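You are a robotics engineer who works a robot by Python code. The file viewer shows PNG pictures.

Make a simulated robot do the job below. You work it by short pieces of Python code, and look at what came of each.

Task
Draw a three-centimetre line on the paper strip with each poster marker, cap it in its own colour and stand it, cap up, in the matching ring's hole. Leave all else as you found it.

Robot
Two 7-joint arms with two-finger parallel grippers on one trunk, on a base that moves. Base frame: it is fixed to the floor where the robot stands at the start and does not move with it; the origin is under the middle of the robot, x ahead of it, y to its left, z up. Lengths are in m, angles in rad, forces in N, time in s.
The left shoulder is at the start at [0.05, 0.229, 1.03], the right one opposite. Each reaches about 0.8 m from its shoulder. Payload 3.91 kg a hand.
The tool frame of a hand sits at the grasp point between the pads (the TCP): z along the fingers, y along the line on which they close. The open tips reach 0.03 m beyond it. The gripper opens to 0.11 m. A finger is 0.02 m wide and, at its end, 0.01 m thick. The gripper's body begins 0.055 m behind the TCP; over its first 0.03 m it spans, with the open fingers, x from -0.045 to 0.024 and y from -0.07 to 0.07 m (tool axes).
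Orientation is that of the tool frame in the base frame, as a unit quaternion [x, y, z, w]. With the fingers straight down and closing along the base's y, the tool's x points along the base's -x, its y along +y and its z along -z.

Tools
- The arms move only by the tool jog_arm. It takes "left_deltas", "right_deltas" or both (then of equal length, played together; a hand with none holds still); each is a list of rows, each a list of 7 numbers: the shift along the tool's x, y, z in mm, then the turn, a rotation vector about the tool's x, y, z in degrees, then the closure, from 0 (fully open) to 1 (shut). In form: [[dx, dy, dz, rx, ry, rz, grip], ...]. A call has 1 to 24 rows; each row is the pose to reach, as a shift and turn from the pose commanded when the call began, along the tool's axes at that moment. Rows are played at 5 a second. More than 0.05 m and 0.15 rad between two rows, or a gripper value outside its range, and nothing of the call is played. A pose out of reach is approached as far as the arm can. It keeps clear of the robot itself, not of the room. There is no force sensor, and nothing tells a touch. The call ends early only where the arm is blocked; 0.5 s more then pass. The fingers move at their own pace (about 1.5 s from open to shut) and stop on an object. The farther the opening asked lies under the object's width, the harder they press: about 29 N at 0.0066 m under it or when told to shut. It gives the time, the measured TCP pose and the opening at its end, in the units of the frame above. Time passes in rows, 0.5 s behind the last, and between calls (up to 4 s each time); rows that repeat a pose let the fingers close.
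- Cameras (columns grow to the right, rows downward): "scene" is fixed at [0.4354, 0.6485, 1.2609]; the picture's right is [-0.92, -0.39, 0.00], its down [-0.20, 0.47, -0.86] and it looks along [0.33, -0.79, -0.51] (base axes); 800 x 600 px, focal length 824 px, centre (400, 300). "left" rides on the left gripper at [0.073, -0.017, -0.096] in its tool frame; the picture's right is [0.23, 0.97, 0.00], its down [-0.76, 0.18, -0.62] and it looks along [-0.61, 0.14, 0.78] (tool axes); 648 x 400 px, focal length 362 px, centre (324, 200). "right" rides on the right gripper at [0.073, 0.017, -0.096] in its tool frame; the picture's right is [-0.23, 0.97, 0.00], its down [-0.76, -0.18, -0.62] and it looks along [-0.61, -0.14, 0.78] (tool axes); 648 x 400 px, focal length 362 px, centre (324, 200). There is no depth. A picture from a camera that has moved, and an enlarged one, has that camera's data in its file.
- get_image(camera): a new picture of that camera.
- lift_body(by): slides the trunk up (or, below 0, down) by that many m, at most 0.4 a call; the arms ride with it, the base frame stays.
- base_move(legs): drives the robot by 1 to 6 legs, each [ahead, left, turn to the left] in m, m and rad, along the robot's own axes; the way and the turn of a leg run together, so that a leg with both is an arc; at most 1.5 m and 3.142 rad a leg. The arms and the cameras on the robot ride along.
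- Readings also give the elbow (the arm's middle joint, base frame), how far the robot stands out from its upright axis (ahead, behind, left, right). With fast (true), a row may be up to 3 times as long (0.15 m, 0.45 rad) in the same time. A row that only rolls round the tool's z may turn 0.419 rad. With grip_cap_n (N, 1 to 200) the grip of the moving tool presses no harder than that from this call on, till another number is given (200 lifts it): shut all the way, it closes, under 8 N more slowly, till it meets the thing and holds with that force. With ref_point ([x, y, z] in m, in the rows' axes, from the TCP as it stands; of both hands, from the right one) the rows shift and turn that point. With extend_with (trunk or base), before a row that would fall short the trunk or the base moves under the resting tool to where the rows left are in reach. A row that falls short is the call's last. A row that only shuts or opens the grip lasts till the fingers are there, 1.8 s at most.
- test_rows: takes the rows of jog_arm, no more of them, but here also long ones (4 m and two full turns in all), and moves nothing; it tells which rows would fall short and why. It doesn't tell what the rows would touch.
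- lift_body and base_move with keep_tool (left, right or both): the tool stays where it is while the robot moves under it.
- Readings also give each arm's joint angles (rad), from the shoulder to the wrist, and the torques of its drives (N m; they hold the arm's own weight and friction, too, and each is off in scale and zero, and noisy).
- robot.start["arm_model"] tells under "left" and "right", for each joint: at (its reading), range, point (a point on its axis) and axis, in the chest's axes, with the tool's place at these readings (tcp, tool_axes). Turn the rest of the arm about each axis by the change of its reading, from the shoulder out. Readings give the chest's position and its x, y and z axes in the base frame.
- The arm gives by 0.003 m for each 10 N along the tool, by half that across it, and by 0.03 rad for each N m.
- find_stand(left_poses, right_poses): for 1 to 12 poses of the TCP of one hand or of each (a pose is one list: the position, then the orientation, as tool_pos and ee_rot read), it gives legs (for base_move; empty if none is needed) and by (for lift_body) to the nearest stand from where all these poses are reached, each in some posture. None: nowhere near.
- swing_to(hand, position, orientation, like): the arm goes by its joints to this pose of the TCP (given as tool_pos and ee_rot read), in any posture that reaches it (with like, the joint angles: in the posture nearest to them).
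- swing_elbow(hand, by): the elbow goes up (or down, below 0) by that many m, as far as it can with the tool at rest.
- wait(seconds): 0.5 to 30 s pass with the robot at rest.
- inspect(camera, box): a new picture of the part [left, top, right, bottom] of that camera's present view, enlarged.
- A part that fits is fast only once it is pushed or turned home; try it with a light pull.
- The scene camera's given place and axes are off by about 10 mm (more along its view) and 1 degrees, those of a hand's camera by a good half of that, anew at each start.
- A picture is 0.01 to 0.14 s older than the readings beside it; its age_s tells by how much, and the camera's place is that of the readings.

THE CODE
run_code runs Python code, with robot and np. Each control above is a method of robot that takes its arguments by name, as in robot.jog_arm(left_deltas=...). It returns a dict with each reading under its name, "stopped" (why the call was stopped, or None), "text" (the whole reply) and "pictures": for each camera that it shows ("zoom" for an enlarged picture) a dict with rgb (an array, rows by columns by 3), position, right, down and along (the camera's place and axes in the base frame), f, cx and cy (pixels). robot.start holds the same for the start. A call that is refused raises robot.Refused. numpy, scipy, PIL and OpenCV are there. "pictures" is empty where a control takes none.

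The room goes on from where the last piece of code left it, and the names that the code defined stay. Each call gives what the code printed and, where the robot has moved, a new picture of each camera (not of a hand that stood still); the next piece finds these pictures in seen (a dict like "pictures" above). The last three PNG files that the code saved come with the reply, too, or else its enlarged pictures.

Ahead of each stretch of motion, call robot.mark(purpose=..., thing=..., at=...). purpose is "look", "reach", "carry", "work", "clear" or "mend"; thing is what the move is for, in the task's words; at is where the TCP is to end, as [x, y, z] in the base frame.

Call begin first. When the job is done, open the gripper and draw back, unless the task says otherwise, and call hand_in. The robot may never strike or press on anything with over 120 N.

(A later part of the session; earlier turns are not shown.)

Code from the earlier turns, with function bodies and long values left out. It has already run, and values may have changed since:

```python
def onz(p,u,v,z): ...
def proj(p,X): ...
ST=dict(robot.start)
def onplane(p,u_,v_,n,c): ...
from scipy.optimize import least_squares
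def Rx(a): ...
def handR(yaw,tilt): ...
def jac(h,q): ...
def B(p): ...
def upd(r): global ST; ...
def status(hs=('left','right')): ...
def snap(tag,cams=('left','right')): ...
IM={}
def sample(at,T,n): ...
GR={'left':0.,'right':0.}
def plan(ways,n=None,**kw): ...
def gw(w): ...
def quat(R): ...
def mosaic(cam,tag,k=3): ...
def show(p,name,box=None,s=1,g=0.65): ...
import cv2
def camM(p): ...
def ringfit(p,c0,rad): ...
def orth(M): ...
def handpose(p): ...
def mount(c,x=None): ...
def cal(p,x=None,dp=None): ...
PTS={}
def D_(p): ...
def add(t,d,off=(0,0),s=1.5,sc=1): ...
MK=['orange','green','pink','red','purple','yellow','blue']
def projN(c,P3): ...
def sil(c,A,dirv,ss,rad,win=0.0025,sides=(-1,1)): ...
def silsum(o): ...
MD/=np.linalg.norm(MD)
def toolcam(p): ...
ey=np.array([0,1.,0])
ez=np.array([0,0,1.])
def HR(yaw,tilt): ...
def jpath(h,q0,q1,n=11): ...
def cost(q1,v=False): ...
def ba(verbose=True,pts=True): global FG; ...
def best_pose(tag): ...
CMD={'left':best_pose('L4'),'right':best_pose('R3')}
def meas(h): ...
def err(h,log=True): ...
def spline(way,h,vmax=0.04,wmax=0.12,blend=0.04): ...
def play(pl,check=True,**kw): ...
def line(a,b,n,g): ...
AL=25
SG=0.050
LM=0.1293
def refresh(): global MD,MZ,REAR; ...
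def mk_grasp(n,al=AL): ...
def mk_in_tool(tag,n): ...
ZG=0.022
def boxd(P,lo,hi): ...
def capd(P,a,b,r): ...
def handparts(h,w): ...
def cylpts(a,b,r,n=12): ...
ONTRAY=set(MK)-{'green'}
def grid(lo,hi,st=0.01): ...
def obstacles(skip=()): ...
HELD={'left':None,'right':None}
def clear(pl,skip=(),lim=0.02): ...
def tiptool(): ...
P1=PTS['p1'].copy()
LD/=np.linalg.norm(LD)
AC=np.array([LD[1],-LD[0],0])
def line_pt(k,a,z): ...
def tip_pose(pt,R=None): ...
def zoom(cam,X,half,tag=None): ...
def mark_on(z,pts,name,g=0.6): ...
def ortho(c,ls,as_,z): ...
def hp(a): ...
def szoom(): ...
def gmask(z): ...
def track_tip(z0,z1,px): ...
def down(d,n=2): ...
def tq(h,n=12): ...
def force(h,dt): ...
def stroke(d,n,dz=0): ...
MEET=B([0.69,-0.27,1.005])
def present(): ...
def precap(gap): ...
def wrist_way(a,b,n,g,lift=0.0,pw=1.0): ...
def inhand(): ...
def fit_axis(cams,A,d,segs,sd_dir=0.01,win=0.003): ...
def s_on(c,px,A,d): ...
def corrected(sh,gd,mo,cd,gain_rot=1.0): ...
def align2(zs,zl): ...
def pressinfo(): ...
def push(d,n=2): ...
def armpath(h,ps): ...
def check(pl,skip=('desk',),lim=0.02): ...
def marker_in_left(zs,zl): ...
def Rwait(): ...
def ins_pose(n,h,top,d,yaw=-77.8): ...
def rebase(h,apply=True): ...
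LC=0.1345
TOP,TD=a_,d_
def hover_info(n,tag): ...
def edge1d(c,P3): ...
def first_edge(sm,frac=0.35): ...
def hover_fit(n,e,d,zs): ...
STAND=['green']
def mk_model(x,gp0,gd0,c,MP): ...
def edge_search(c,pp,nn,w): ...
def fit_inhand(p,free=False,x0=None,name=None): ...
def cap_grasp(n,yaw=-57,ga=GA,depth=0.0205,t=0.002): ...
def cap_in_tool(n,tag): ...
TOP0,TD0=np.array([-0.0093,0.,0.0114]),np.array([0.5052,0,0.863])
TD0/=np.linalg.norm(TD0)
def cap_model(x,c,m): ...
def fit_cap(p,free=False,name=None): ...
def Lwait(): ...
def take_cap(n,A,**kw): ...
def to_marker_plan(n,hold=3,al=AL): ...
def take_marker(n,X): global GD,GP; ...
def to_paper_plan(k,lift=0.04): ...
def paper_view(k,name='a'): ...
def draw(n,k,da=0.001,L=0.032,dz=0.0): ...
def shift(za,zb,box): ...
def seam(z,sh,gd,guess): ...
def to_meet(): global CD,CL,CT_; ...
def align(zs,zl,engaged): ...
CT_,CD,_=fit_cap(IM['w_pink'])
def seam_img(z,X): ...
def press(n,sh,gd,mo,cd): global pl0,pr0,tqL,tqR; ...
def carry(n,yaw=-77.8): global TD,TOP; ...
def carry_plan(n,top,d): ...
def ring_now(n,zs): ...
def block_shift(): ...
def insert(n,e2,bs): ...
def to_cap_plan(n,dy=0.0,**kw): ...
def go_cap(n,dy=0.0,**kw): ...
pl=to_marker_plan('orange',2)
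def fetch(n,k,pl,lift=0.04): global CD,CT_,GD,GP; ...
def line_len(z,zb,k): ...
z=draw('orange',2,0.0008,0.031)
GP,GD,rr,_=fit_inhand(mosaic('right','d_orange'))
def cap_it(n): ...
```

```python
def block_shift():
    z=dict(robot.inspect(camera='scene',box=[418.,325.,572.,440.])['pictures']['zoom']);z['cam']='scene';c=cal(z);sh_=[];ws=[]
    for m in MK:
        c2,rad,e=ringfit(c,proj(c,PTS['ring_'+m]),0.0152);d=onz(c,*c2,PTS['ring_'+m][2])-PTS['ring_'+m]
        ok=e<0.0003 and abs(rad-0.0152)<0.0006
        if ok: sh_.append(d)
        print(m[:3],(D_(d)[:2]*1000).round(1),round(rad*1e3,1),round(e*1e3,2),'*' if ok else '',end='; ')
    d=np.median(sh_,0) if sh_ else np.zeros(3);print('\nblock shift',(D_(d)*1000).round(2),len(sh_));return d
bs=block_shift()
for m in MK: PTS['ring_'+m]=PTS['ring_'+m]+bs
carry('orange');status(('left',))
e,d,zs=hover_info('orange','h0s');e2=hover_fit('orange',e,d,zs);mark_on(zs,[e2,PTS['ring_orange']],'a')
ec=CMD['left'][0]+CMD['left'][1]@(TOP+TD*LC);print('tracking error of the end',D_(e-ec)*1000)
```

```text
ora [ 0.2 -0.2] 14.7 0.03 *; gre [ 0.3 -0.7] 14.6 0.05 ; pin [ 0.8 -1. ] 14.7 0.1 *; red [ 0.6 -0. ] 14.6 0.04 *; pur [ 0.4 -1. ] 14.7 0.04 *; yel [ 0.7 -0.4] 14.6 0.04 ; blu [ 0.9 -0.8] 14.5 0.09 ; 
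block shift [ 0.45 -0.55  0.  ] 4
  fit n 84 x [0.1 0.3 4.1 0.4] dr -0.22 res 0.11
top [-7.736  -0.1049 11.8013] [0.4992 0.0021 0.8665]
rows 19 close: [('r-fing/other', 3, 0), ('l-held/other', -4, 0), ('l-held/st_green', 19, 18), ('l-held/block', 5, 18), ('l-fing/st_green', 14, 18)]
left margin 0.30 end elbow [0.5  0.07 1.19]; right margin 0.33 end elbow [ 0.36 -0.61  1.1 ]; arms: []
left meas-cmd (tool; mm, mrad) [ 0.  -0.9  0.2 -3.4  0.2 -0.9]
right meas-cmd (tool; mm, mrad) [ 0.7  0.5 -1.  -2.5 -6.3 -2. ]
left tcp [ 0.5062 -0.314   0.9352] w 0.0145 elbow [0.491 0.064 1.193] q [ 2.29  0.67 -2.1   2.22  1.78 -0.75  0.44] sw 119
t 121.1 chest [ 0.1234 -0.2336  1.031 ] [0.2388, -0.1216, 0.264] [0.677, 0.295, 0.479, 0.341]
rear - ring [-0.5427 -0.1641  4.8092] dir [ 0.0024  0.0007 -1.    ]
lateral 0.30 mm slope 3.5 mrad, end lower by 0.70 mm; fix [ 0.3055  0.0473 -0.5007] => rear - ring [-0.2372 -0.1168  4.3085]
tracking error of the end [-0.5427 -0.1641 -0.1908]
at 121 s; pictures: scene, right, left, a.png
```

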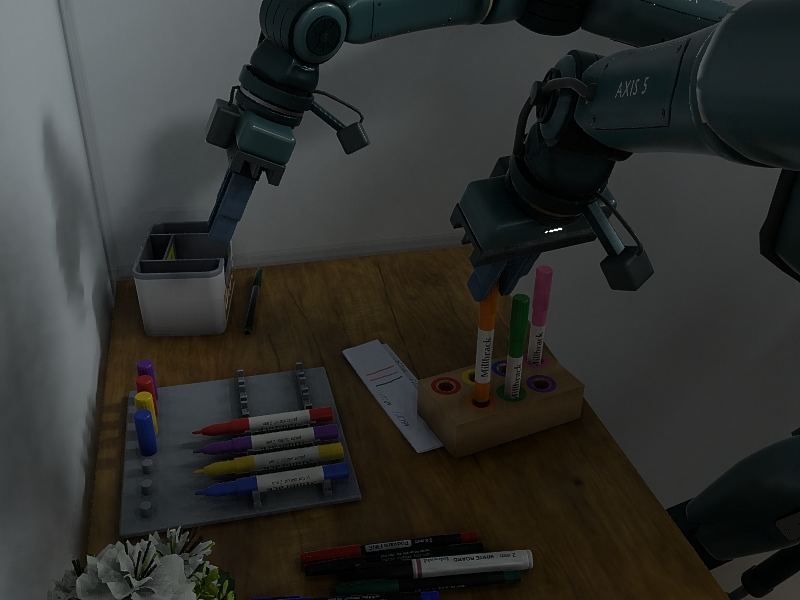

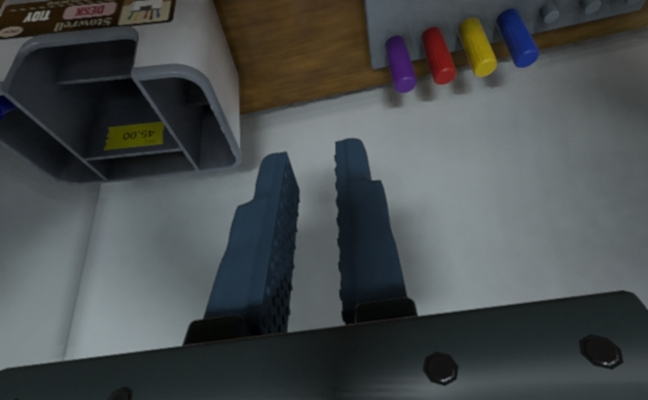

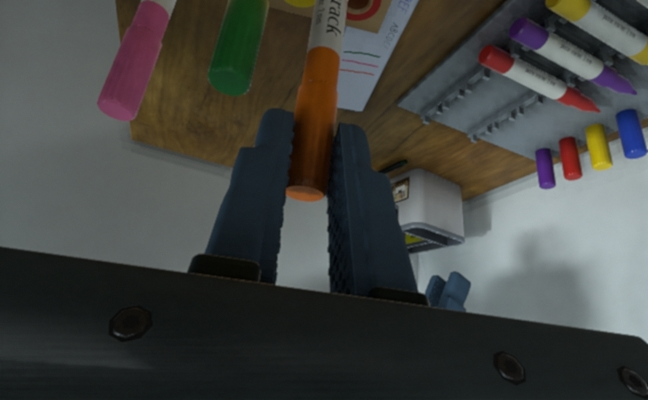

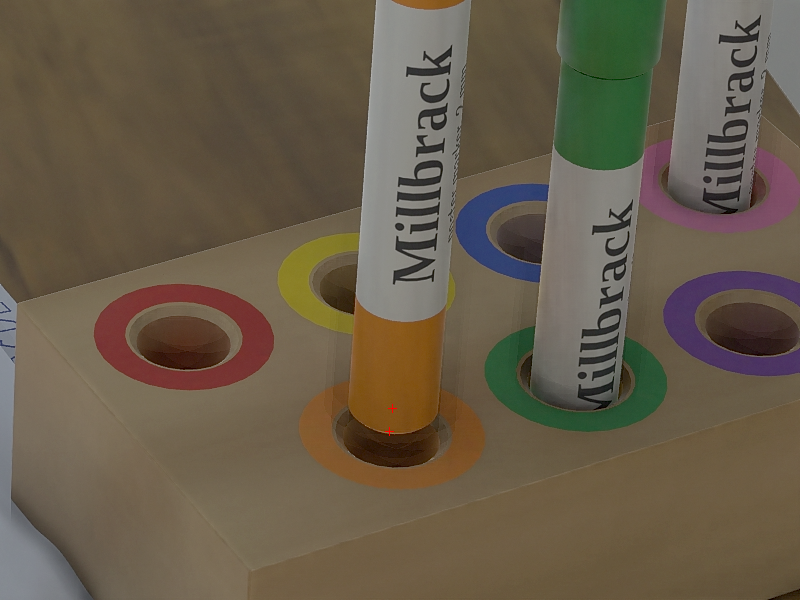

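```python
def insert(n,e2,terr,wopen=0.0235):
    pc,Rc=CMD['left'];off=PTS['ring_'+n]-e2;h0=-off[2];off[2]=0;tq=np.array(ST['left_joint torques']);assert np.linalg.norm(off)<0.005
    te=terr*[1,1,0]*0.7
    rows=[(pc+off+te*f-ez*dz,Rc,1.) for f,dz in((0,0.0005),(0.3,h0),(0.6,h0+0.004),(1,h0+0.011),(1,h0+0.019),(1,h0+0.027),(1,h0+0.032),(1,h0+0.034))]
    o=clear({'left':rows},('desk','block'),0.012);assert all(v[0]>0.001 for v in o.values())
    robot.mark(purpose='carry',thing=n+' poster marker',at=list(rows[-1][0]))
    play({'left':rows});pl_,Rl=meas('left');e=D_(pl_+Rl@(TOP+TD*LC)-PTS['ring_'+n]);print('rear - ring',e*1000,'force',force('left',np.array(ST['left_joint torques'])-tq).round(1))
    assert e[2]<-0.030
    robot.mark(purpose='clear',thing=n+' poster marker',at=list(CMD['left'][0]+ez*0.04))
    play({'left':[(*CMD['left'],gw(wopen))]});STAND.append(n);HELD['left']=None
    z=dict(robot.inspect(camera='scene',box=[390.,265.,630.,445.])['pictures']['zoom']);z['cam']='scene';show(z,'blk')
    p=mosaic('left','rel_'+n);A,d,_=fit_cap_free(p);return A[1]
def fit_cap_free(p):
    c=toolcam(p);A=TOP0+[-0.001,0,0];o=sil(c,A,TD0,np.linspace(0.004,0.04,24),0.0078,0.003)
    s=least_squares(lambda x:(x[0]+o[:,1]*0.0078-o[:,2])/0.0002,[np.median(o[:,2]-o[:,1]*0.0078)],loss='cauchy',x_scale=[1e-3])
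    nn=np.cross(TD0,A-c['position']);nn/=np.linalg.norm(nn);A=A+ey*s.x[0]/nn[1];print('released cap off centre %.1f mm'%(A[1]*1e3));return A,TD0,None
dy=insert('orange',e2,e-ec)
A,d=go_cap('blue',float(np.clip(dy,-0.0015,0.0015)));assert abs(A[1])<0.003
take_cap('blue',A)
def mk_grasp(n,al=AL):
    R=handR(np.degrees(np.arctan2(MD[1],MD[0])),al);return REAR[n]+MD*SG-R[:,2]*ZG-R[:,1]*0.0009,R
pl=to_marker_plan('blue',4);o,m=check(pl,lim=0.03)
```

```text
rows 8 close: [('l-fing/st_green', 6, 7)]
rear - ring [ -0.2962   0.5279 -32.3536] force [-0.2  0.3  2.5]
released cap off centre -0.4 mm
rows 15 close: [('l-fing/st_green', 3, 1), ('l-fing/st_orange', 3, 1), ('l-fing/cap_blue', 16, 14)]
left margin 0.28 end elbow [ 0.56 -0.04  1.07]; right margin 0.59 end elbow [ 0.36 -0.61  1.11]; arms: []
left meas-cmd (tool; mm, mrad) [-0.2 -0.  -0.1  0.3 -1.3  5. ]
cap top in tool [-8.3  0.2 46.2] lateral -0.16 inl 44 / 52
left meas-cmd (tool; mm, mrad) [ 0.3  0.9  0.1  1.7 -0.2  4.2]
width 0.015
rows 19 close: [('l-body/wall', 22, 1), ('l-fing/cap_yellow', 4, 0), ('l-held/cap_yellow', 11, 0), ('l-fing/cap_red', 29, 0), ('l-fing/mk_red', 24, 0), ('r-fing/mk_yellow', 5, 18), ('r-fing/mk_blue', 5, 18), ('r-fing/mk_purple', 28, 18)]
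left margin 0.44 end elbow [0.45 0.13 1.2 ]; right margin 0.18 end elbow [ 0.4  -0.49  1.07]; arms: []
at 129 s; pictures: scene, left, blk.png
```

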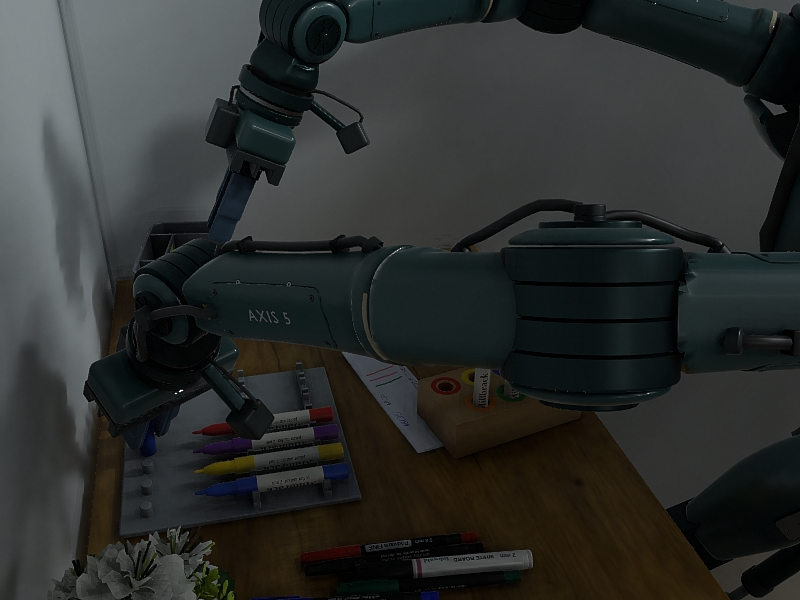

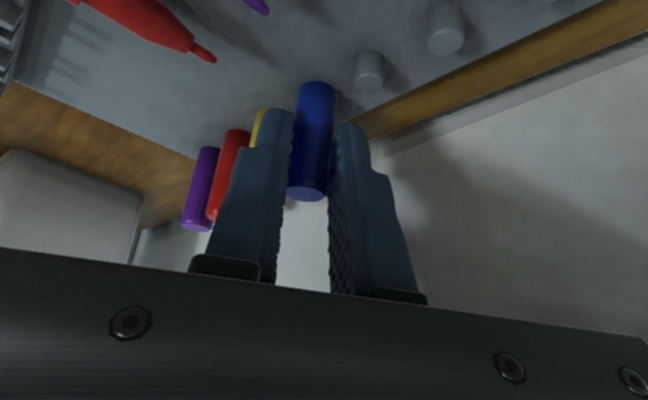

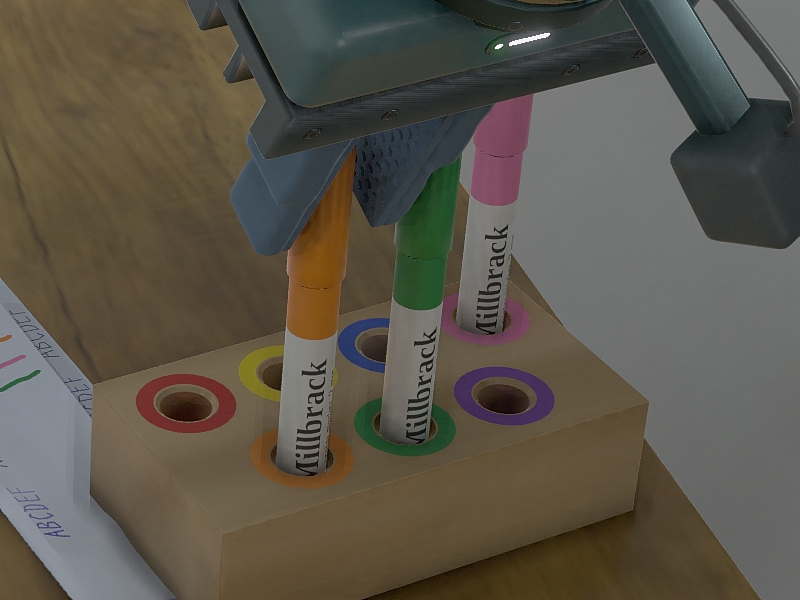

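```python
def take_marker(n,X):
    global GP,GD
    pc,Rc=CMD['right'];cmd=Rc.T@(REAR[n]+MD*SG-pc);dl=np.array([(X[0]+cmd[0])/2+0.0006,0.4*X[1],(X[2]+cmd[2])/2])-[0,0,ZG];g=GR['right'];pt=pc+Rc@dl;lat=Rc[:,1]*dl[1]
    play({'right':[(pc+lat+(pt-pc-lat)*f,Rc,g) for f in(0.1,0.4,0.75,1)]});err('right')
    mosaic('right','gg_'+n);X2,_=mk_in_tool('gg_'+n,n);assert abs(X2[1])<0.002
    fix=abs(X2[1])>0.0006;pt=pt+Rc[:,1]*X2[1]*fix*0.8
    play({'right':([(pt,Rc,g)] if fix else [])+[(pt,Rc,1.)]});print('width',ST['right_width']);assert 0.0115<ST['right_width']<0.0145
    GP,GD,rr,_=fit_inhand(mosaic('right','h_'+n));assert rr<0.5
    ONTRAY.discard(n);HELD['right']=(GP-GD*(SG-0.007),GP+GD*(LM-SG-0.007),0.0072)
def to_paper_plan(k,lift=0.04):
    pc,Rc=CMD['right'];hov=tip_pose(line_pt(k,0.0065,0.764));v=D_(pc)[1]
    way=[(pc+[0,0,lift],Rc,1.,2)]
    if v>-0.38: way.append((pc+B([-0.015,(-0.43-v)*0.75,lift+0.035]),HR(4,5),1.))
    return plan({'right':way+[(*tip_pose(line_pt(k,-0.015,0.815)),1.),(*hov,1.,1.5)]})
z=fetch('blue',3,pl)
```

```text
left meas-cmd (tool; mm, mrad) [-1.   0.4  1.5 -3.9 -2.6  3.9]
right meas-cmd (tool; mm, mrad) [ 0.2 -0.4 -0.5 -2.7 -7.9 -2.2]
lateral -0.53 mm, slope 0.8 mrad, dia 14.32, res 0.01
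grip point in tool [ 9.0259  0.634  41.4562] dir [-0.9029 -0.0023  0.4298]
cap in hand [-1.7   0.   -0.13 -7.77 -1.9 ] inl 51 / 56
right meas-cmd (tool; mm, mrad) [ 0.8  0.6 -0.1 -3.4 -6.7 -1.3]
lateral 0.19 mm, slope 0.4 mrad, dia 14.34, res 0.03
grip point in tool [-1.2844  0.1282 21.8616] dir [-0.9035 -0.0022  0.4287]
width 0.0126
in hand [-2.44 -0.14 -0.14  8.12  7.61] res px 0.16 inl 58 / 61 tip shift [-2.17  0.47  0.45]
rows 14 close: [('r-fing/mk_yellow', 1, 0), ('r-held/mk_yellow', 13, 0)]
left margin 0.44 end elbow [0.45 0.13 1.2 ]; right margin 0.12 end elbow [ 0.38 -0.58  1.07]; arms: []
right meas-cmd (tool; mm, mrad) [ 0.2  1.   1.2  3.7 -2.3 -3.2]
right tcp [ 0.5587 -0.4565  0.8468] w 0.0126 elbow [ 0.379 -0.577  1.069] q [ 1.7   0.08 -1.88  1.01  2.02 -1.82  0.4 ] sw 109
t 137.8 chest [ 0.1232 -0.2343  1.0321] [0.2388, -0.1216, 0.264] [0.618, 0.295, 0.523, 0.306]
in hand [-1.83  0.05 -0.94  7.99  6.32] res px 0.41 inl 51 / 61 tip shift [-1.56  0.55 -0.37]
tip [ 0.5976 -0.4502  0.7641]
p1 (array([ 0.94, -4.31], dtype=float32), 0.99); p2 (array([11.04, -3.21], dtype=float32), 0.35); text (array([1.35, 0.76], dtype=float32), 0.97); blue (array([ 0.46, -1.15], dtype=float32), 0.99); block (array([ 0.17, -1.16], dtype=float32), 0.81); tray (array([0.1 , 0.63], dtype=float32), 0.72);
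at 138 s; pictures: scene, right, left, a.png
```

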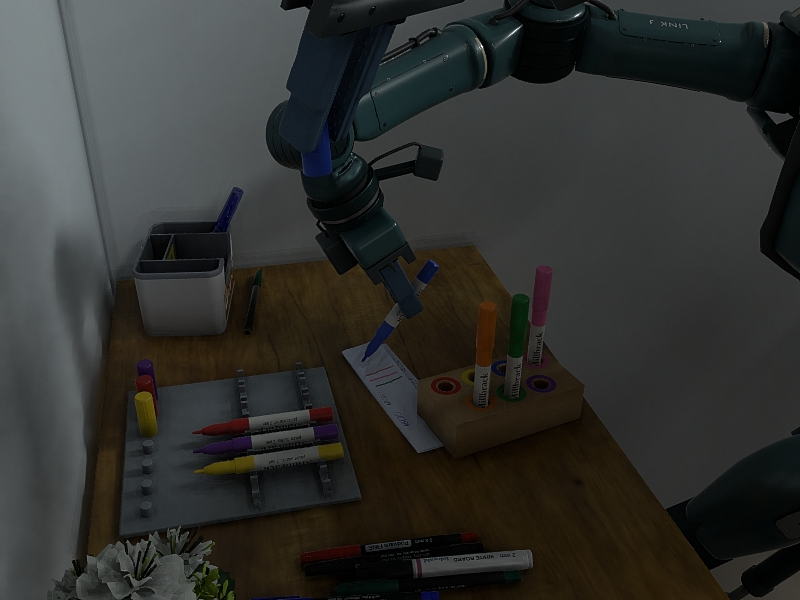

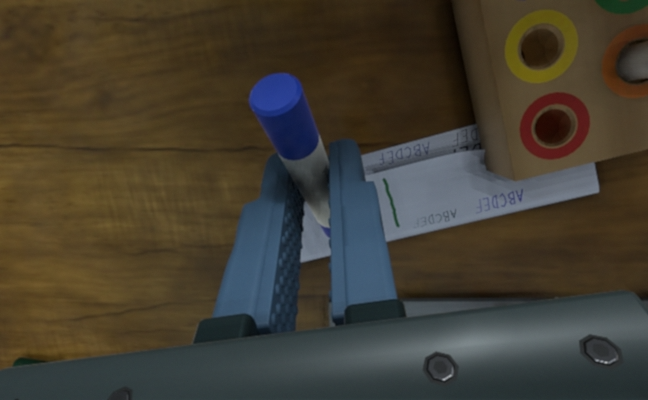

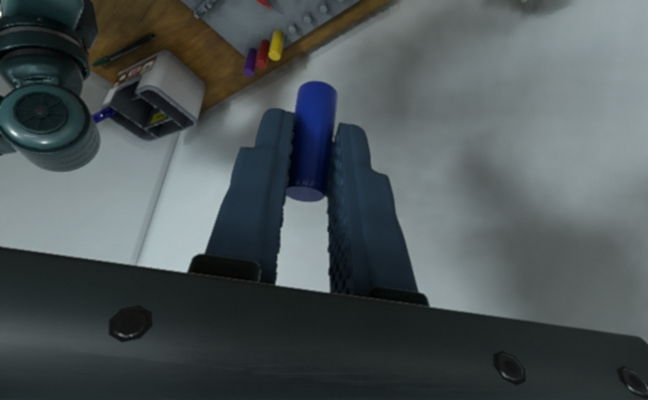

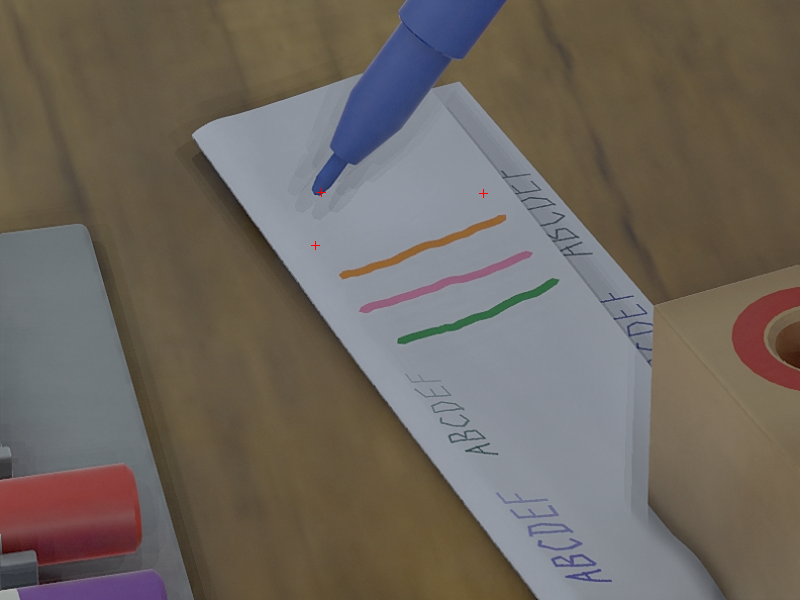

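```python
def avg_inhand(tags):
    global GP,GD
    F_=[fit_inhand(IM[t]) for t in tags];w=np.array([1/max(f[2],0.15)**2 for f in F_]);w/=w.sum()
    GP=sum(f[0]*x for f,x in zip(F_,w));GD=sum(f[1]*x for f,x in zip(F_,w));GD/=np.linalg.norm(GD)
a_=fit_inhand(IM['h_blue']);b_=fit_inhand(IM['hh_blue']);GP=0.6*a_[0]+0.4*b_[0];GD=b_[1]
z=draw('blue',3,0.0008,0.0305);show(z,'a');line_len(z,None,3)
_=fit_inhand(mosaic('right','d_blue'))
```

```text
in hand [-2.44 -0.14 -0.14  8.12  7.61] res px 0.16 inl 58 / 61 tip shift [-2.17  0.47  0.45]
in hand [-1.83  0.05 -0.94  7.99  6.32] res px 0.41 inl 51 / 61 tip shift [-1.56  0.55 -0.37]
rows 17 close: []
right meas-cmd (tool; mm, mrad) [-0.6  1.   0.3  3.1 -2.4 -3.1]
p1 [ 0.46 -5.34]; p2 [  0.22 -12.98]; text [1.29 0.76]; blue [ 0.49 -1.18]; block [-0.08 -1.01]; tray [0.19 0.72]; ink [(np.float64(7.4), np.float64(31.6), np.float64(-0.9))] (start, length, side; mm)
in hand [-2.36 -0.12 -0.27  8.67  4.45] res px 0.19 inl 59 / 61 tip shift [-2.06  0.23  0.35]
at 142 s; pictures: scene, right, a.png
```

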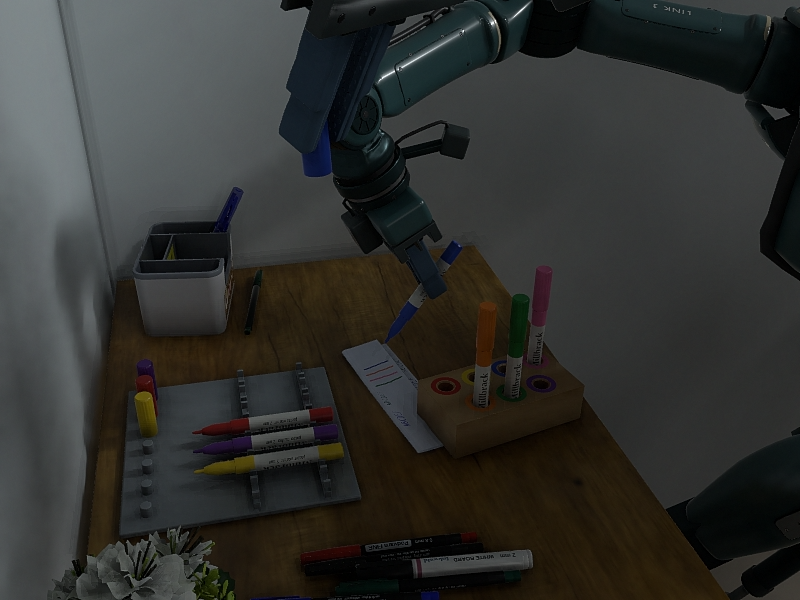

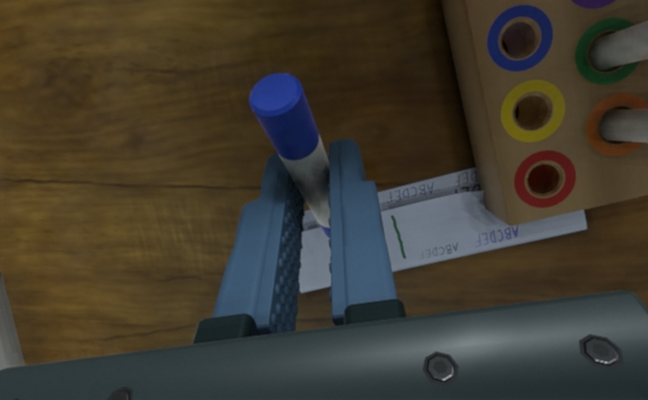

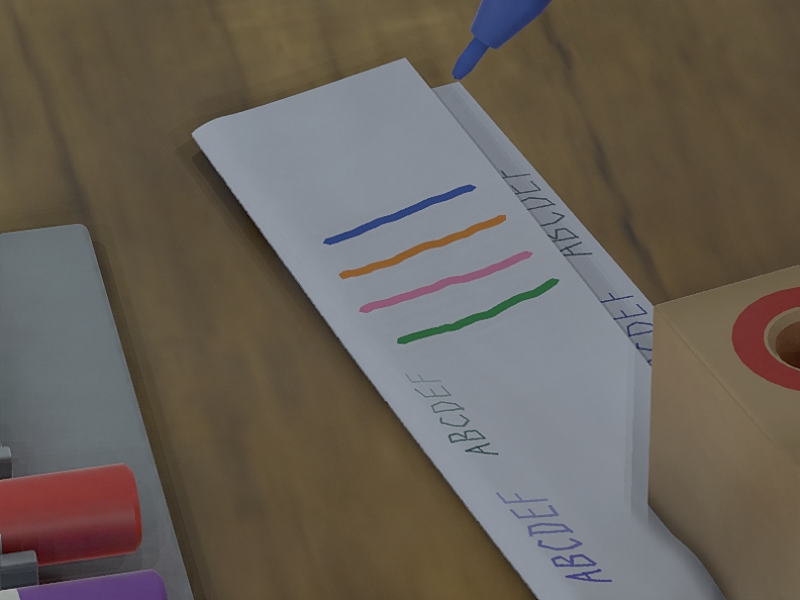

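```python
def ink_ends(z):
    a=z['rgb'].astype(np.float32);ch=a/(a.sum(2,keepdims=True)+1);c=cal(z);out={}
    for k in range(7):
        poly=np.array([proj(c,line_pt(k+dk,aa,zz)) for dk,aa,zz in((-.5,.003,.753),(.5,.003,.753),(.5,.0415,.756),(-.5,.0415,.756))]).astype(np.int32)
        m=np.zeros(a.shape[:2],np.uint8);cv2.fillPoly(m,[poly],1);bg=np.median(ch[m>0],0);dd=np.linalg.norm(ch-bg,axis=2)*m
        if dd.max()<0.06: continue
        n,lab,st,_=cv2.connectedComponentsWithStats((dd>0.5*np.percentile(dd[m>0],95)).astype(np.uint8))
        if n<2: continue
        i=1+np.argmax(st[1:,4]);ys,xs=np.nonzero(lab==i);P=np.c_[xs,ys]+0.5
        if len(P)<300: continue
        mu=P.mean(0);dv=np.linalg.svd(P-mu)[2][0];dv*=np.sign(dv[0]);t=(P-mu)@dv
        e0,e1=mu+dv*(t.min()-.5),mu+dv*(t.max()+.5)
        A_=onz(c,*e0,0.753);B_=onplane(c,*e1,LD,A_@LD)
        print(k,'length %.1f mm'%(np.linalg.norm(B_-A_)*1e3),'rise %.1f'%((B_-A_)[2]*1e3),'width px %.1f'%(len(P)/(t.max()-t.min())),'from fold %.1f'%(-(A_-P1)@AC*1e3))
ink_ends(z)
zz=dict(robot.inspect(camera='scene',box=[355.,350.,410.,391.])['pictures']['zoom']);show(zz,'a')
```

```text
0 length 30.5 mm rise 3.5 width px 7.0 from fold 6.9
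1 length 33.0 mm rise 1.9 width px 7.4 from fold 5.0
2 length 32.0 mm rise 3.4 width px 7.0 from fold 6.0
3 length 29.4 mm rise 3.9 width px 7.0 from fold 7.8
at 142 s; pictures: a.png
```

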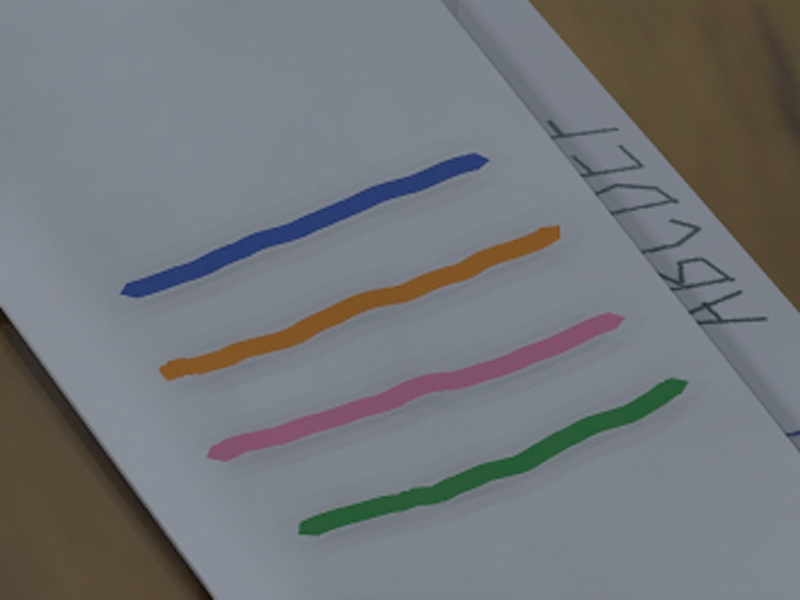

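```python
avg_inhand(['d_blue','h_blue'])
cap_it('blue')
```

```text
in hand [-2.36 -0.12 -0.27  8.67  4.45] res px 0.19 inl 59 / 61 tip shift [-2.06  0.23  0.35]
in hand [-2.44 -0.14 -0.14  8.12  7.61] res px 0.16 inl 58 / 61 tip shift [-2.17  0.47  0.45]
rows 23 close: [('r-held/other', 13, 22), ('l-held/other', 12, 22)]
left margin 0.41 end elbow [0.46 0.05 1.24]; right margin 0.23 end elbow [ 0.33 -0.52  0.84]; arms: []
left meas-cmd (tool; mm, mrad) [ 0.4 -0.8  0.6 -0.7 -2.3  3.7]
right meas-cmd (tool; mm, mrad) [ 0.4  1.5 -0.3 -1.  -0.3  0.1]
right tcp [ 0.6803 -0.2864  0.9942] w 0.0126 elbow [ 0.325 -0.513  0.833] q [ 0.83 -0.08 -0.61  1.17  2.27 -0.8  -1.52] sw 23
t 146.7 chest [ 0.1232 -0.235   1.0293] [0.2388, -0.1216, 0.264] [0.594, 0.295, 0.457, 0.295]
kin offset [-0.8652  1.7785 -6.8295]
  fit n 67 x [-0.4  0.4  0.4 -2.3] dr -0.16 res 0.03
  fit n 28 x [0.1 1.2 0.7 0.4] dr 0.04 res 0.08
marker dir [0.0049 0.0068 1.    ] cap dir [ 0.0029 -0.0021 -1.    ] offset [-0.29  1.08 -0.01] travel 42.1
R moved [ 0.7863  0.9418 -3.245 ] L moved [ -0.1988   1.2149 -45.9153] force L [-0.7  0.2 14.5] R [ 0.5  1.3 -8.3] 0.0145 0.0126
R moved [0.0946 1.3523 3.4527] L moved [ -0.27     0.8865 -39.5841] force L [-1.2 -0.4 -1.7] R [-0.3  1.8  1.3] 0.0145 0.0126
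at 150 s; pictures: scene, right, left, a.png, seam.png
```

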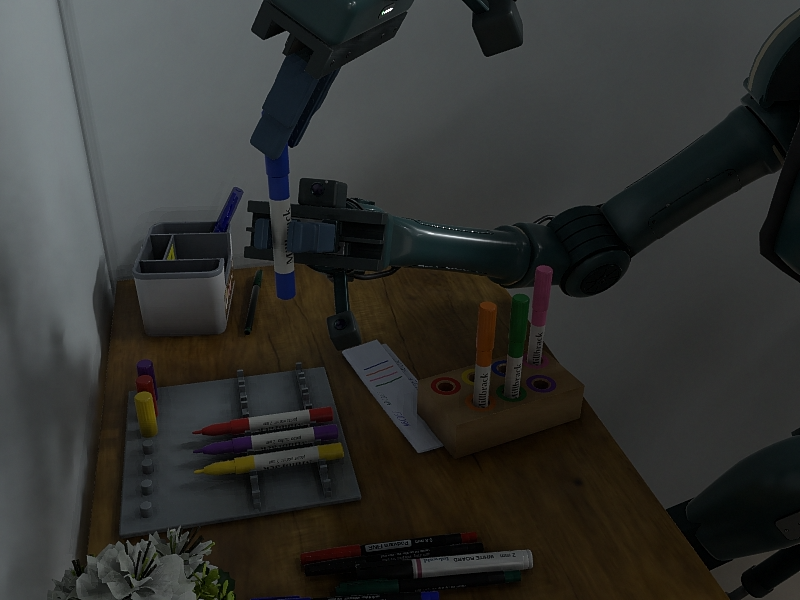

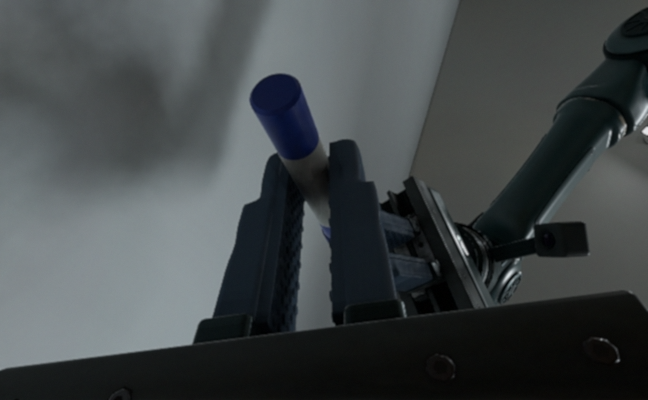

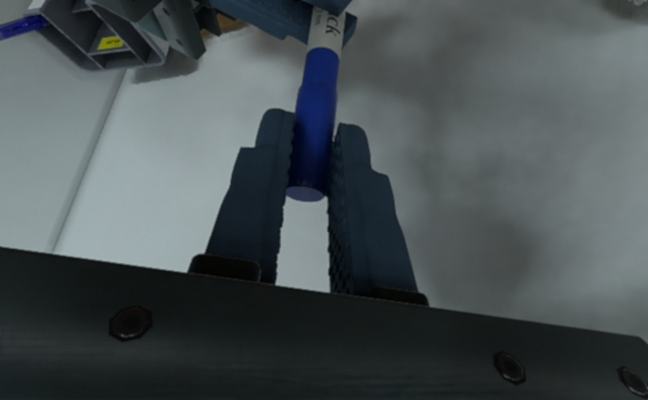

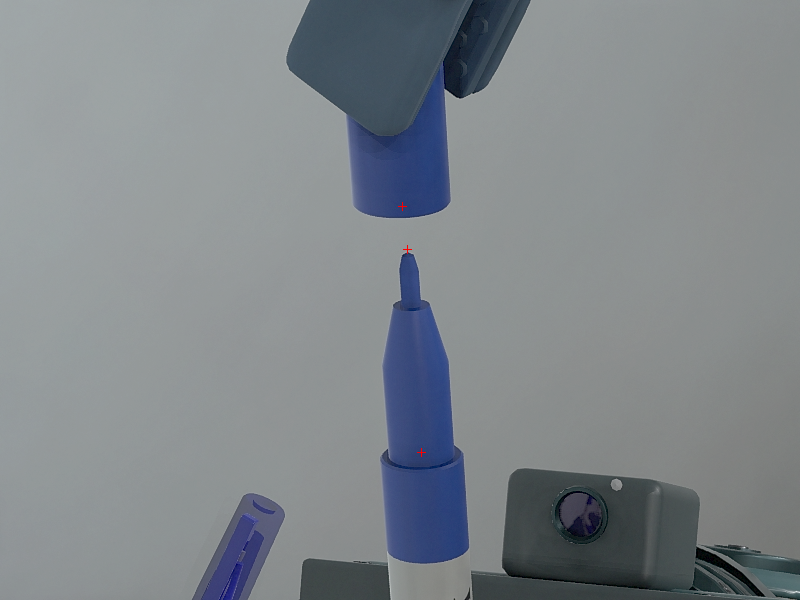

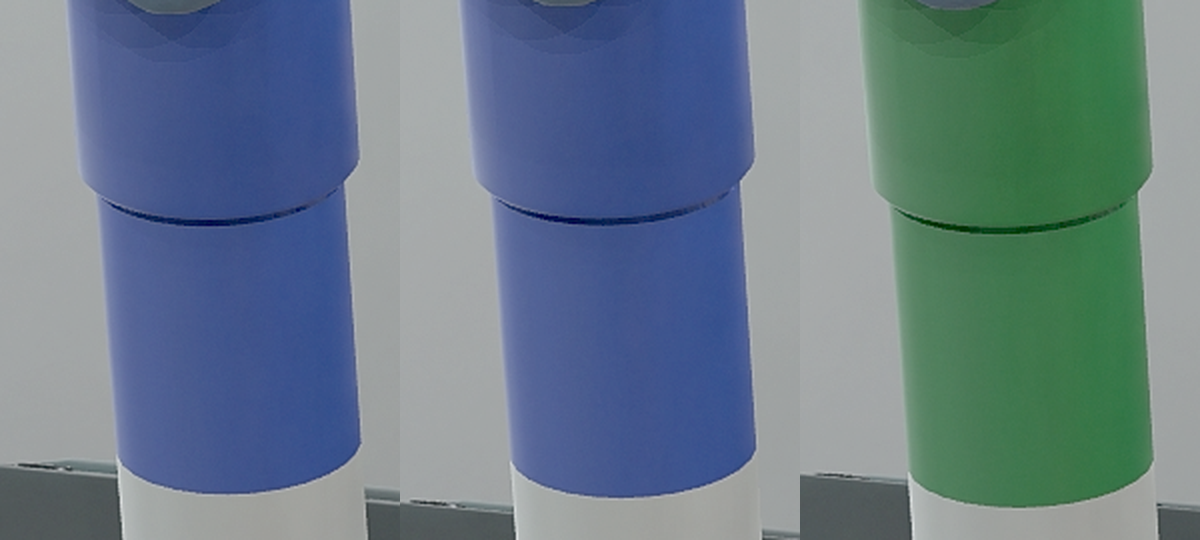

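```python
def update_rings():
    z=dict(robot.inspect(camera='scene',box=[418.,325.,572.,440.])['pictures']['zoom']);z['cam']='scene';c=cal(z);A_=[];B_=[]
    for m in MK:
        c2,rad,e=ringfit(c,proj(c,PTS['ring_'+m]),0.0147);p=onz(c,*c2,PTS['ring_'+m][2])
        if e<0.00012 and abs(rad-0.01465)<0.0003: A_.append(PTS['ring_'+m][:2]);B_.append(p[:2])
    if len(A_)<3: print('rings: too few',len(A_));return
    A_,B_=np.array(A_),np.array(B_);c0=A_.mean(0);T=lambda x,P:c0+x[:2]+(P-c0)@np.array([[np.cos(x[2]),np.sin(x[2])],[-np.sin(x[2]),np.cos(x[2])]])
    s=least_squares(lambda x:((T(x,A_)-B_)/0.0002).ravel(),np.zeros(3),loss='cauchy',x_scale=[1e-3,1e-3,1e-2])
    print('rings',len(A_),'shift',(D_(np.r_[s.x[:2],0])*1e3).round(2),'turn %.1f mrad'%(s.x[2]*1e3))
    for m in MK: PTS['ring_'+m][:2]=T(s.x,PTS['ring_'+m][:2])
def hover_fit(n,e,d,zs,half=False):
    c=cal(zs);ring=PTS['ring_'+n];sides=(1,) if half else(-1,1)
    o=np.vstack([sil(c,e,-d,np.linspace(0.024,0.05,14),0.0071,0.003,sides),sil(c,e,-d,np.linspace(0.004,0.018,10),0.0071,0.003,sides)])
    s=least_squares(lambda x:np.r_[(x[0]+x[1]*o[:,0]+o[:,1]*0.007-o[:,2])/0.00015,x[1]/0.01],[np.median(o[:,2]-o[:,1]*0.007),0],loss='cauchy',x_scale=[1e-3,1e-2]).x
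    nn=np.cross(-d,e-c['position']);nn/=np.linalg.norm(nn);tc=c['position']-e;tc-=d*(tc@d);tc/=np.linalg.norm(tc);la=0.003*half
    ss=np.linspace(-0.006,0.004,101);k=first_edge(edge1d(c,e+nn*(s[0]+la)+tc*np.sqrt(0.0061**2-la**2)+np.outer(ss,d)))
    view=(e-c['position'])/np.linalg.norm(e-c['position']);dn=np.cross(view,nn);dn*=np.sign(dn@d)
    m=np.array([s[0],ss[k]*(d@dn)]);Hm=np.array([nn,dn]);_,Rl=CMD['left'];fy=Rl[:,1];fx=np.cross(fy,ez)
    Cv=0.0006**2*np.outer(fy,fy)+0.0012**2*np.outer(fx,fx)+0.0009**2*np.outer(ez,ez)
    dx=Cv@Hm.T@np.linalg.solve(Hm@Cv@Hm.T+np.diag([0.0002,0.0003])**2,m)
    print('lateral %.2f mm slope %.1f mrad, end lower by %.2f mm; fix'%(s[0]*1e3,s[1]*1e3,ss[k]*1e3),D_(dx)*1000,'=> rear - ring',D_(e+dx-ring)*1000)
    return e+dx
def to_hole(n,half=False):
    update_rings();carry(n);status(('left',))
    e,d,zs=hover_info(n,'hv_'+n);e2=hover_fit(n,e,d,zs,half);mark_on(zs,[e2,PTS['ring_'+n]],'a')
    ec=CMD['left'][0]+CMD['left'][1]@(TOP+TD*LC);return e2,e-ec
e2,te=to_hole('blue',True)
```

```text
rings 5 shift [ 0.2  -0.02  0.  ] turn 10.6 mrad
  fit n 84 x [ 0.2  0.3 -0.6 -1.6] dr -0.12 res 0.11
top [-7.6804 -0.1507 11.3887] [ 0.4971 -0.0013  0.8677]
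rows 19 close: [('r-fing/other', 1, 0), ('l-held/other', -6, 0), ('l-held/st_pink', 19, 16), ('l-held/block', 6, 18), ('l-fing/st_pink', 14, 18)]
left margin 0.31 end elbow [0.49 0.   1.22]; right margin 0.33 end elbow [ 0.36 -0.61  1.1 ]; arms: []
left meas-cmd (tool; mm, mrad) [ 0.9 -0.5  2.  -2.8  3.   1. ]
right meas-cmd (tool; mm, mrad) [ 0.8  1.7 -0.7 -2.1 -1.4 -0.1]
left tcp [ 0.4658 -0.3596  0.933 ] w 0.0145 elbow [0.487 0.001 1.226] q [ 2.35  0.44 -2.09  2.2   1.75 -0.66  0.68] sw 128
t 154.8 chest [ 0.1219 -0.2343  1.0303] [0.2388, -0.1216, 0.264] [0.677, 0.295, 0.413, 0.338]
rear - ring [-0.126   0.1785  2.8237] dir [ 0.0022  0.0035 -1.    ]
lateral 0.34 mm slope 3.6 mrad, end lower by 0.00 mm; fix [ 0.2282 -0.274  -0.0965] => rear - ring [ 0.1022 -0.0955  2.7273]
at 155 s; pictures: scene, right, left, a.png
```

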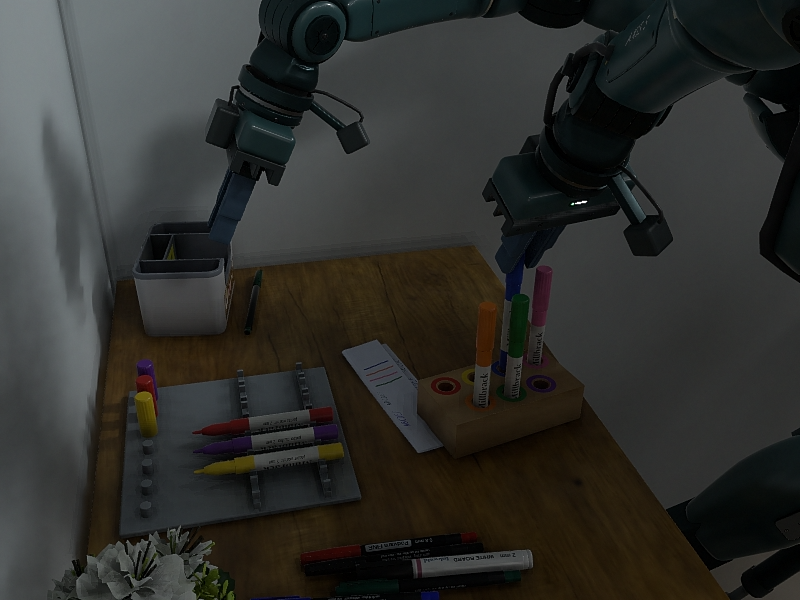

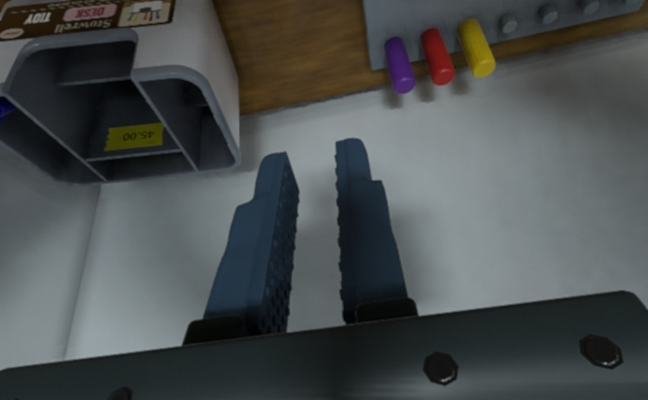

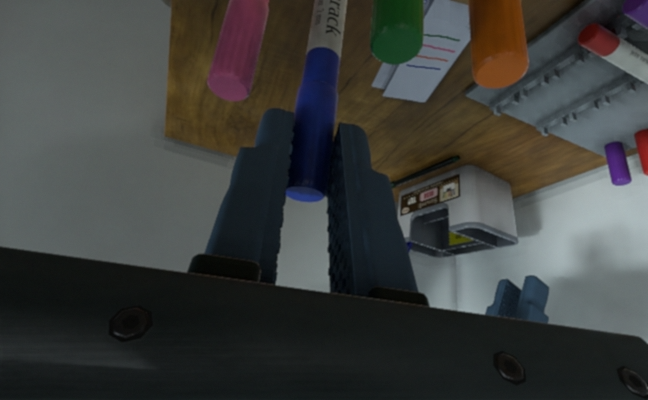

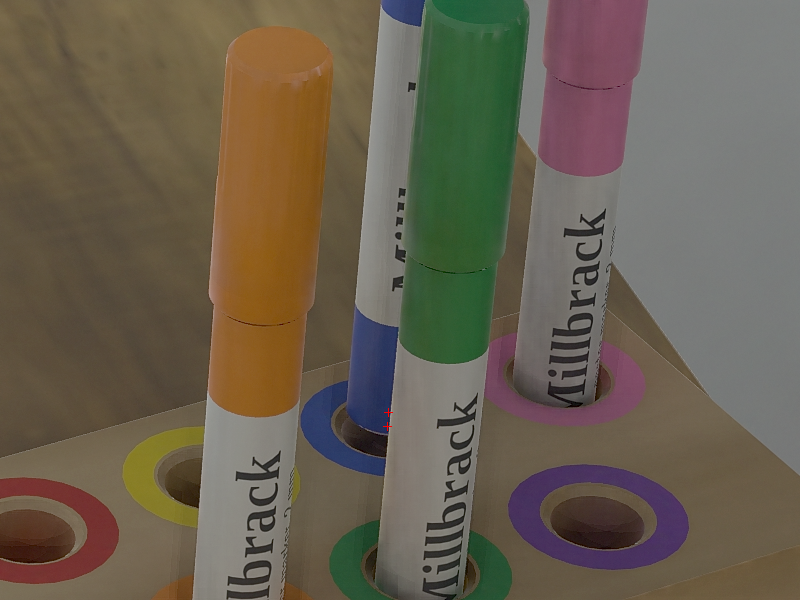

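```python
def insert(n,e2,terr,wopen=0.0235):
    pc,Rc=CMD['left'];off=PTS['ring_'+n]-e2;h0=-off[2];off[2]=0;tq=np.array(ST['left_joint torques']);assert np.linalg.norm(off)<0.005
    te=terr*0.7
    rows=[(pc+off+te*f-ez*dz,Rc,1.) for f,dz in((0,0.0005),(0.3,h0),(0.6,h0+0.004),(1,h0+0.011),(1,h0+0.019),(1,h0+0.027),(1,h0+0.032),(1,h0+0.0342))]
    o=clear({'left':rows},('desk','block'),0.012);assert all(v[0]>0.001 for v in o.values())
    robot.mark(purpose='carry',thing=n+' poster marker',at=list(rows[-1][0]))
    play({'left':rows});pl_,Rl=meas('left');e=D_(pl_+Rl@(TOP+TD*LC)-PTS['ring_'+n]);print('rear - ring',e*1000,'force',force('left',np.array(ST['left_joint torques'])-tq).round(1))
    assert e[2]<-0.030
    robot.mark(purpose='clear',thing=n+' poster marker',at=list(CMD['left'][0]+ez*0.04))
    play({'left':[(*CMD['left'],gw(wopen))]});STAND.append(n);HELD['left']=None
    z=dict(robot.inspect(camera='scene',box=[390.,265.,630.,445.])['pictures']['zoom']);z['cam']='scene';show(z,'blk')
    p=mosaic('left','rel_'+n);A,d,_=fit_cap_free(p);return A[1]
dy=insert('blue',e2,te)
A,d=go_cap('yellow',float(np.clip(dy,-0.001,0.001)));assert abs(A[1])<0.003
take_cap('yellow',A)
pl=to_marker_plan('yellow',4);o,m=check(pl,lim=0.03)
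```

```text
rows 8 close: [('l-fing/st_pink', 6, 7), ('l-fing/st_green', 5, 7)]
rear - ring [  0.1037   0.8074 -32.5067] force [ 0.4 -0.2  5.2]
released cap off centre 0.4 mm
rows 16 close: [('l-fing/st_green', 7, 0), ('l-fing/st_pink', 4, 0), ('l-fing/st_orange', 19, 0), ('l-fing/st_blue', 3, 1), ('l-fing/cap_yellow', 16, 15)]
left margin 0.29 end elbow [ 0.55 -0.06  1.07]; right margin 0.57 end elbow [ 0.36 -0.6   1.12]; arms: []
left meas-cmd (tool; mm, mrad) [-0.2  1.  -0.  -1.1  4.   1.8]
cap top in tool [-8.7 -0.9 46. ] lateral -0.14 inl 44 / 52
left meas-cmd (tool; mm, mrad) [-0.4  0.2  1.  -0.4  3.7  3.3]
width 0.015
rows 19 close: [('l-body/wall', 22, 1), ('l-fing/cap_red', 5, 0), ('l-held/cap_red', 11, 0), ('l-fing/cap_purple', 29, 0), ('r-fing/mk_yellow', 5, 18), ('r-fing/mk_purple', 5, 18), ('r-fing/mk_red', 28, 18)]
left margin 0.44 end elbow [0.45 0.13 1.2 ]; right margin 0.23 end elbow [ 0.4  -0.5   1.08]; arms: []
at 162 s; pictures: scene, left, blk.png
```

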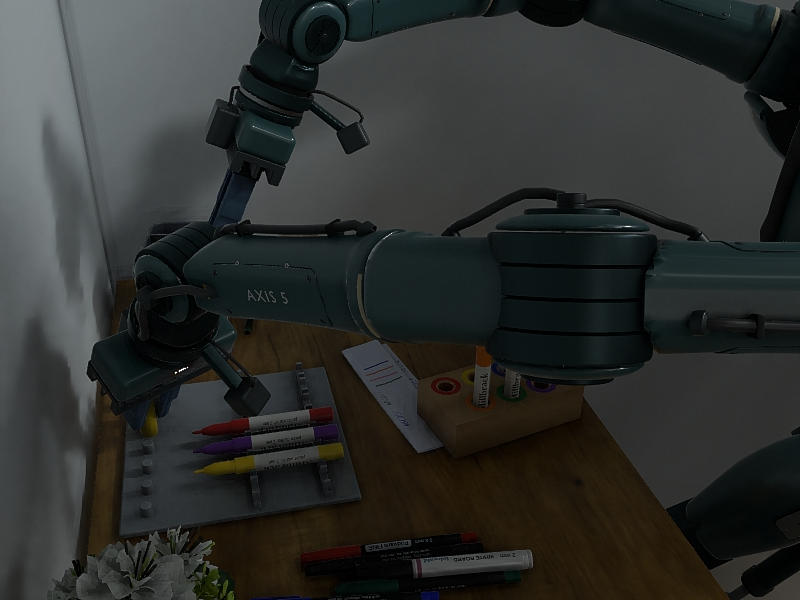

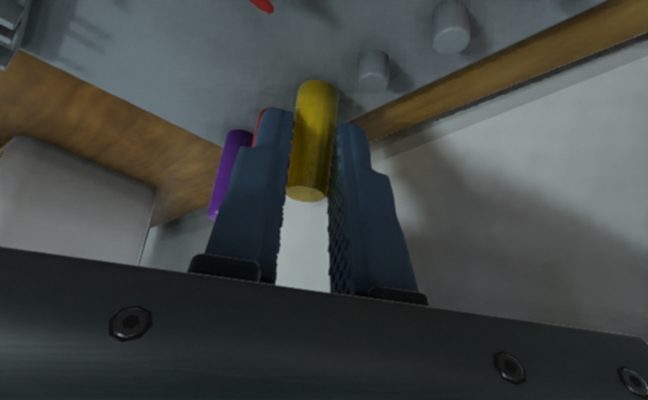

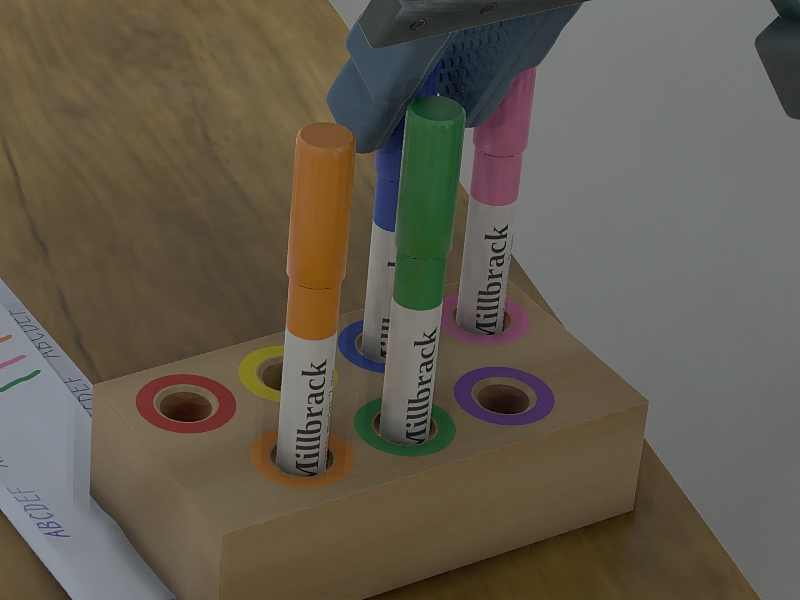

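```python
z=fetch('yellow',4,pl)
```

```text
left meas-cmd (tool; mm, mrad) [-0.6  0.1  1.7 -1.7  1.3  1.8]
right meas-cmd (tool; mm, mrad) [ 1.3 -0.3  1.2 -1.8 -2.1  0.7]
lateral -0.10 mm, slope 0.8 mrad, dia 14.17, res 0.01
grip point in tool [ 7.6282  1.0451 39.8465] dir [-0.9054  0.0007  0.4246]
cap in hand [ -1.01  -0.05  -0.96 -13.22   6.03] inl 51 / 56
right meas-cmd (tool; mm, mrad) [ 0.1  0.9  0.6 -1.3 -1.1  0.6]
lateral 0.37 mm, slope 1.7 mrad, dia 14.36, res 0.03
grip point in tool [-0.0243 -0.0437 22.0244] dir [-0.9058  0.0017  0.4237]
width 0.0124
in hand [-1.4  -0.26  0.51  3.73 -1.93] res px 0.37 inl 55 / 61 tip shift [-1.27 -0.42  0.78]
rows 14 close: [('r-fing/mk_purple', 1, 0), ('r-held/mk_purple', 12, 0)]
left margin 0.42 end elbow [0.45 0.13 1.2 ]; right margin 0.13 end elbow [ 0.38 -0.57  1.07]; arms: []
right meas-cmd (tool; mm, mrad) [ 1.5 -0.8 -1.  -0.5 -2.6 -1.7]
right tcp [ 0.5622 -0.4664  0.849 ] w 0.0124 elbow [ 0.377 -0.576  1.079] q [ 1.76  0.07 -1.99  0.99  2.11 -1.79  0.34] sw 115
t 171.4 chest [ 0.1233 -0.2339  1.0269] [0.2388, -0.1215, 0.264] [0.624, 0.295, 0.52, 0.306]
in hand [-1.39 -0.06  0.27 -1.33  6.98] res px 0.20 inl 55 / 61 tip shift [-1.44  0.49  0.17]
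tip [ 0.6005 -0.461   0.7661]
p1 (array([ 0.78, -6.97], dtype=float32), 1.0); p2 (array([ 8.89, -3.71], dtype=float32), 0.68); text (array([1.61, 0.83], dtype=float32), 0.97); blue (array([ 0.77, -1.06], dtype=float32), 0.99); block (array([ 0.13, -1.04], dtype=float32), 0.81); tray (array([1.78, 1.15], dtype=float32), 0.73);
at 171 s; pictures: scene, right, left, a.png
```

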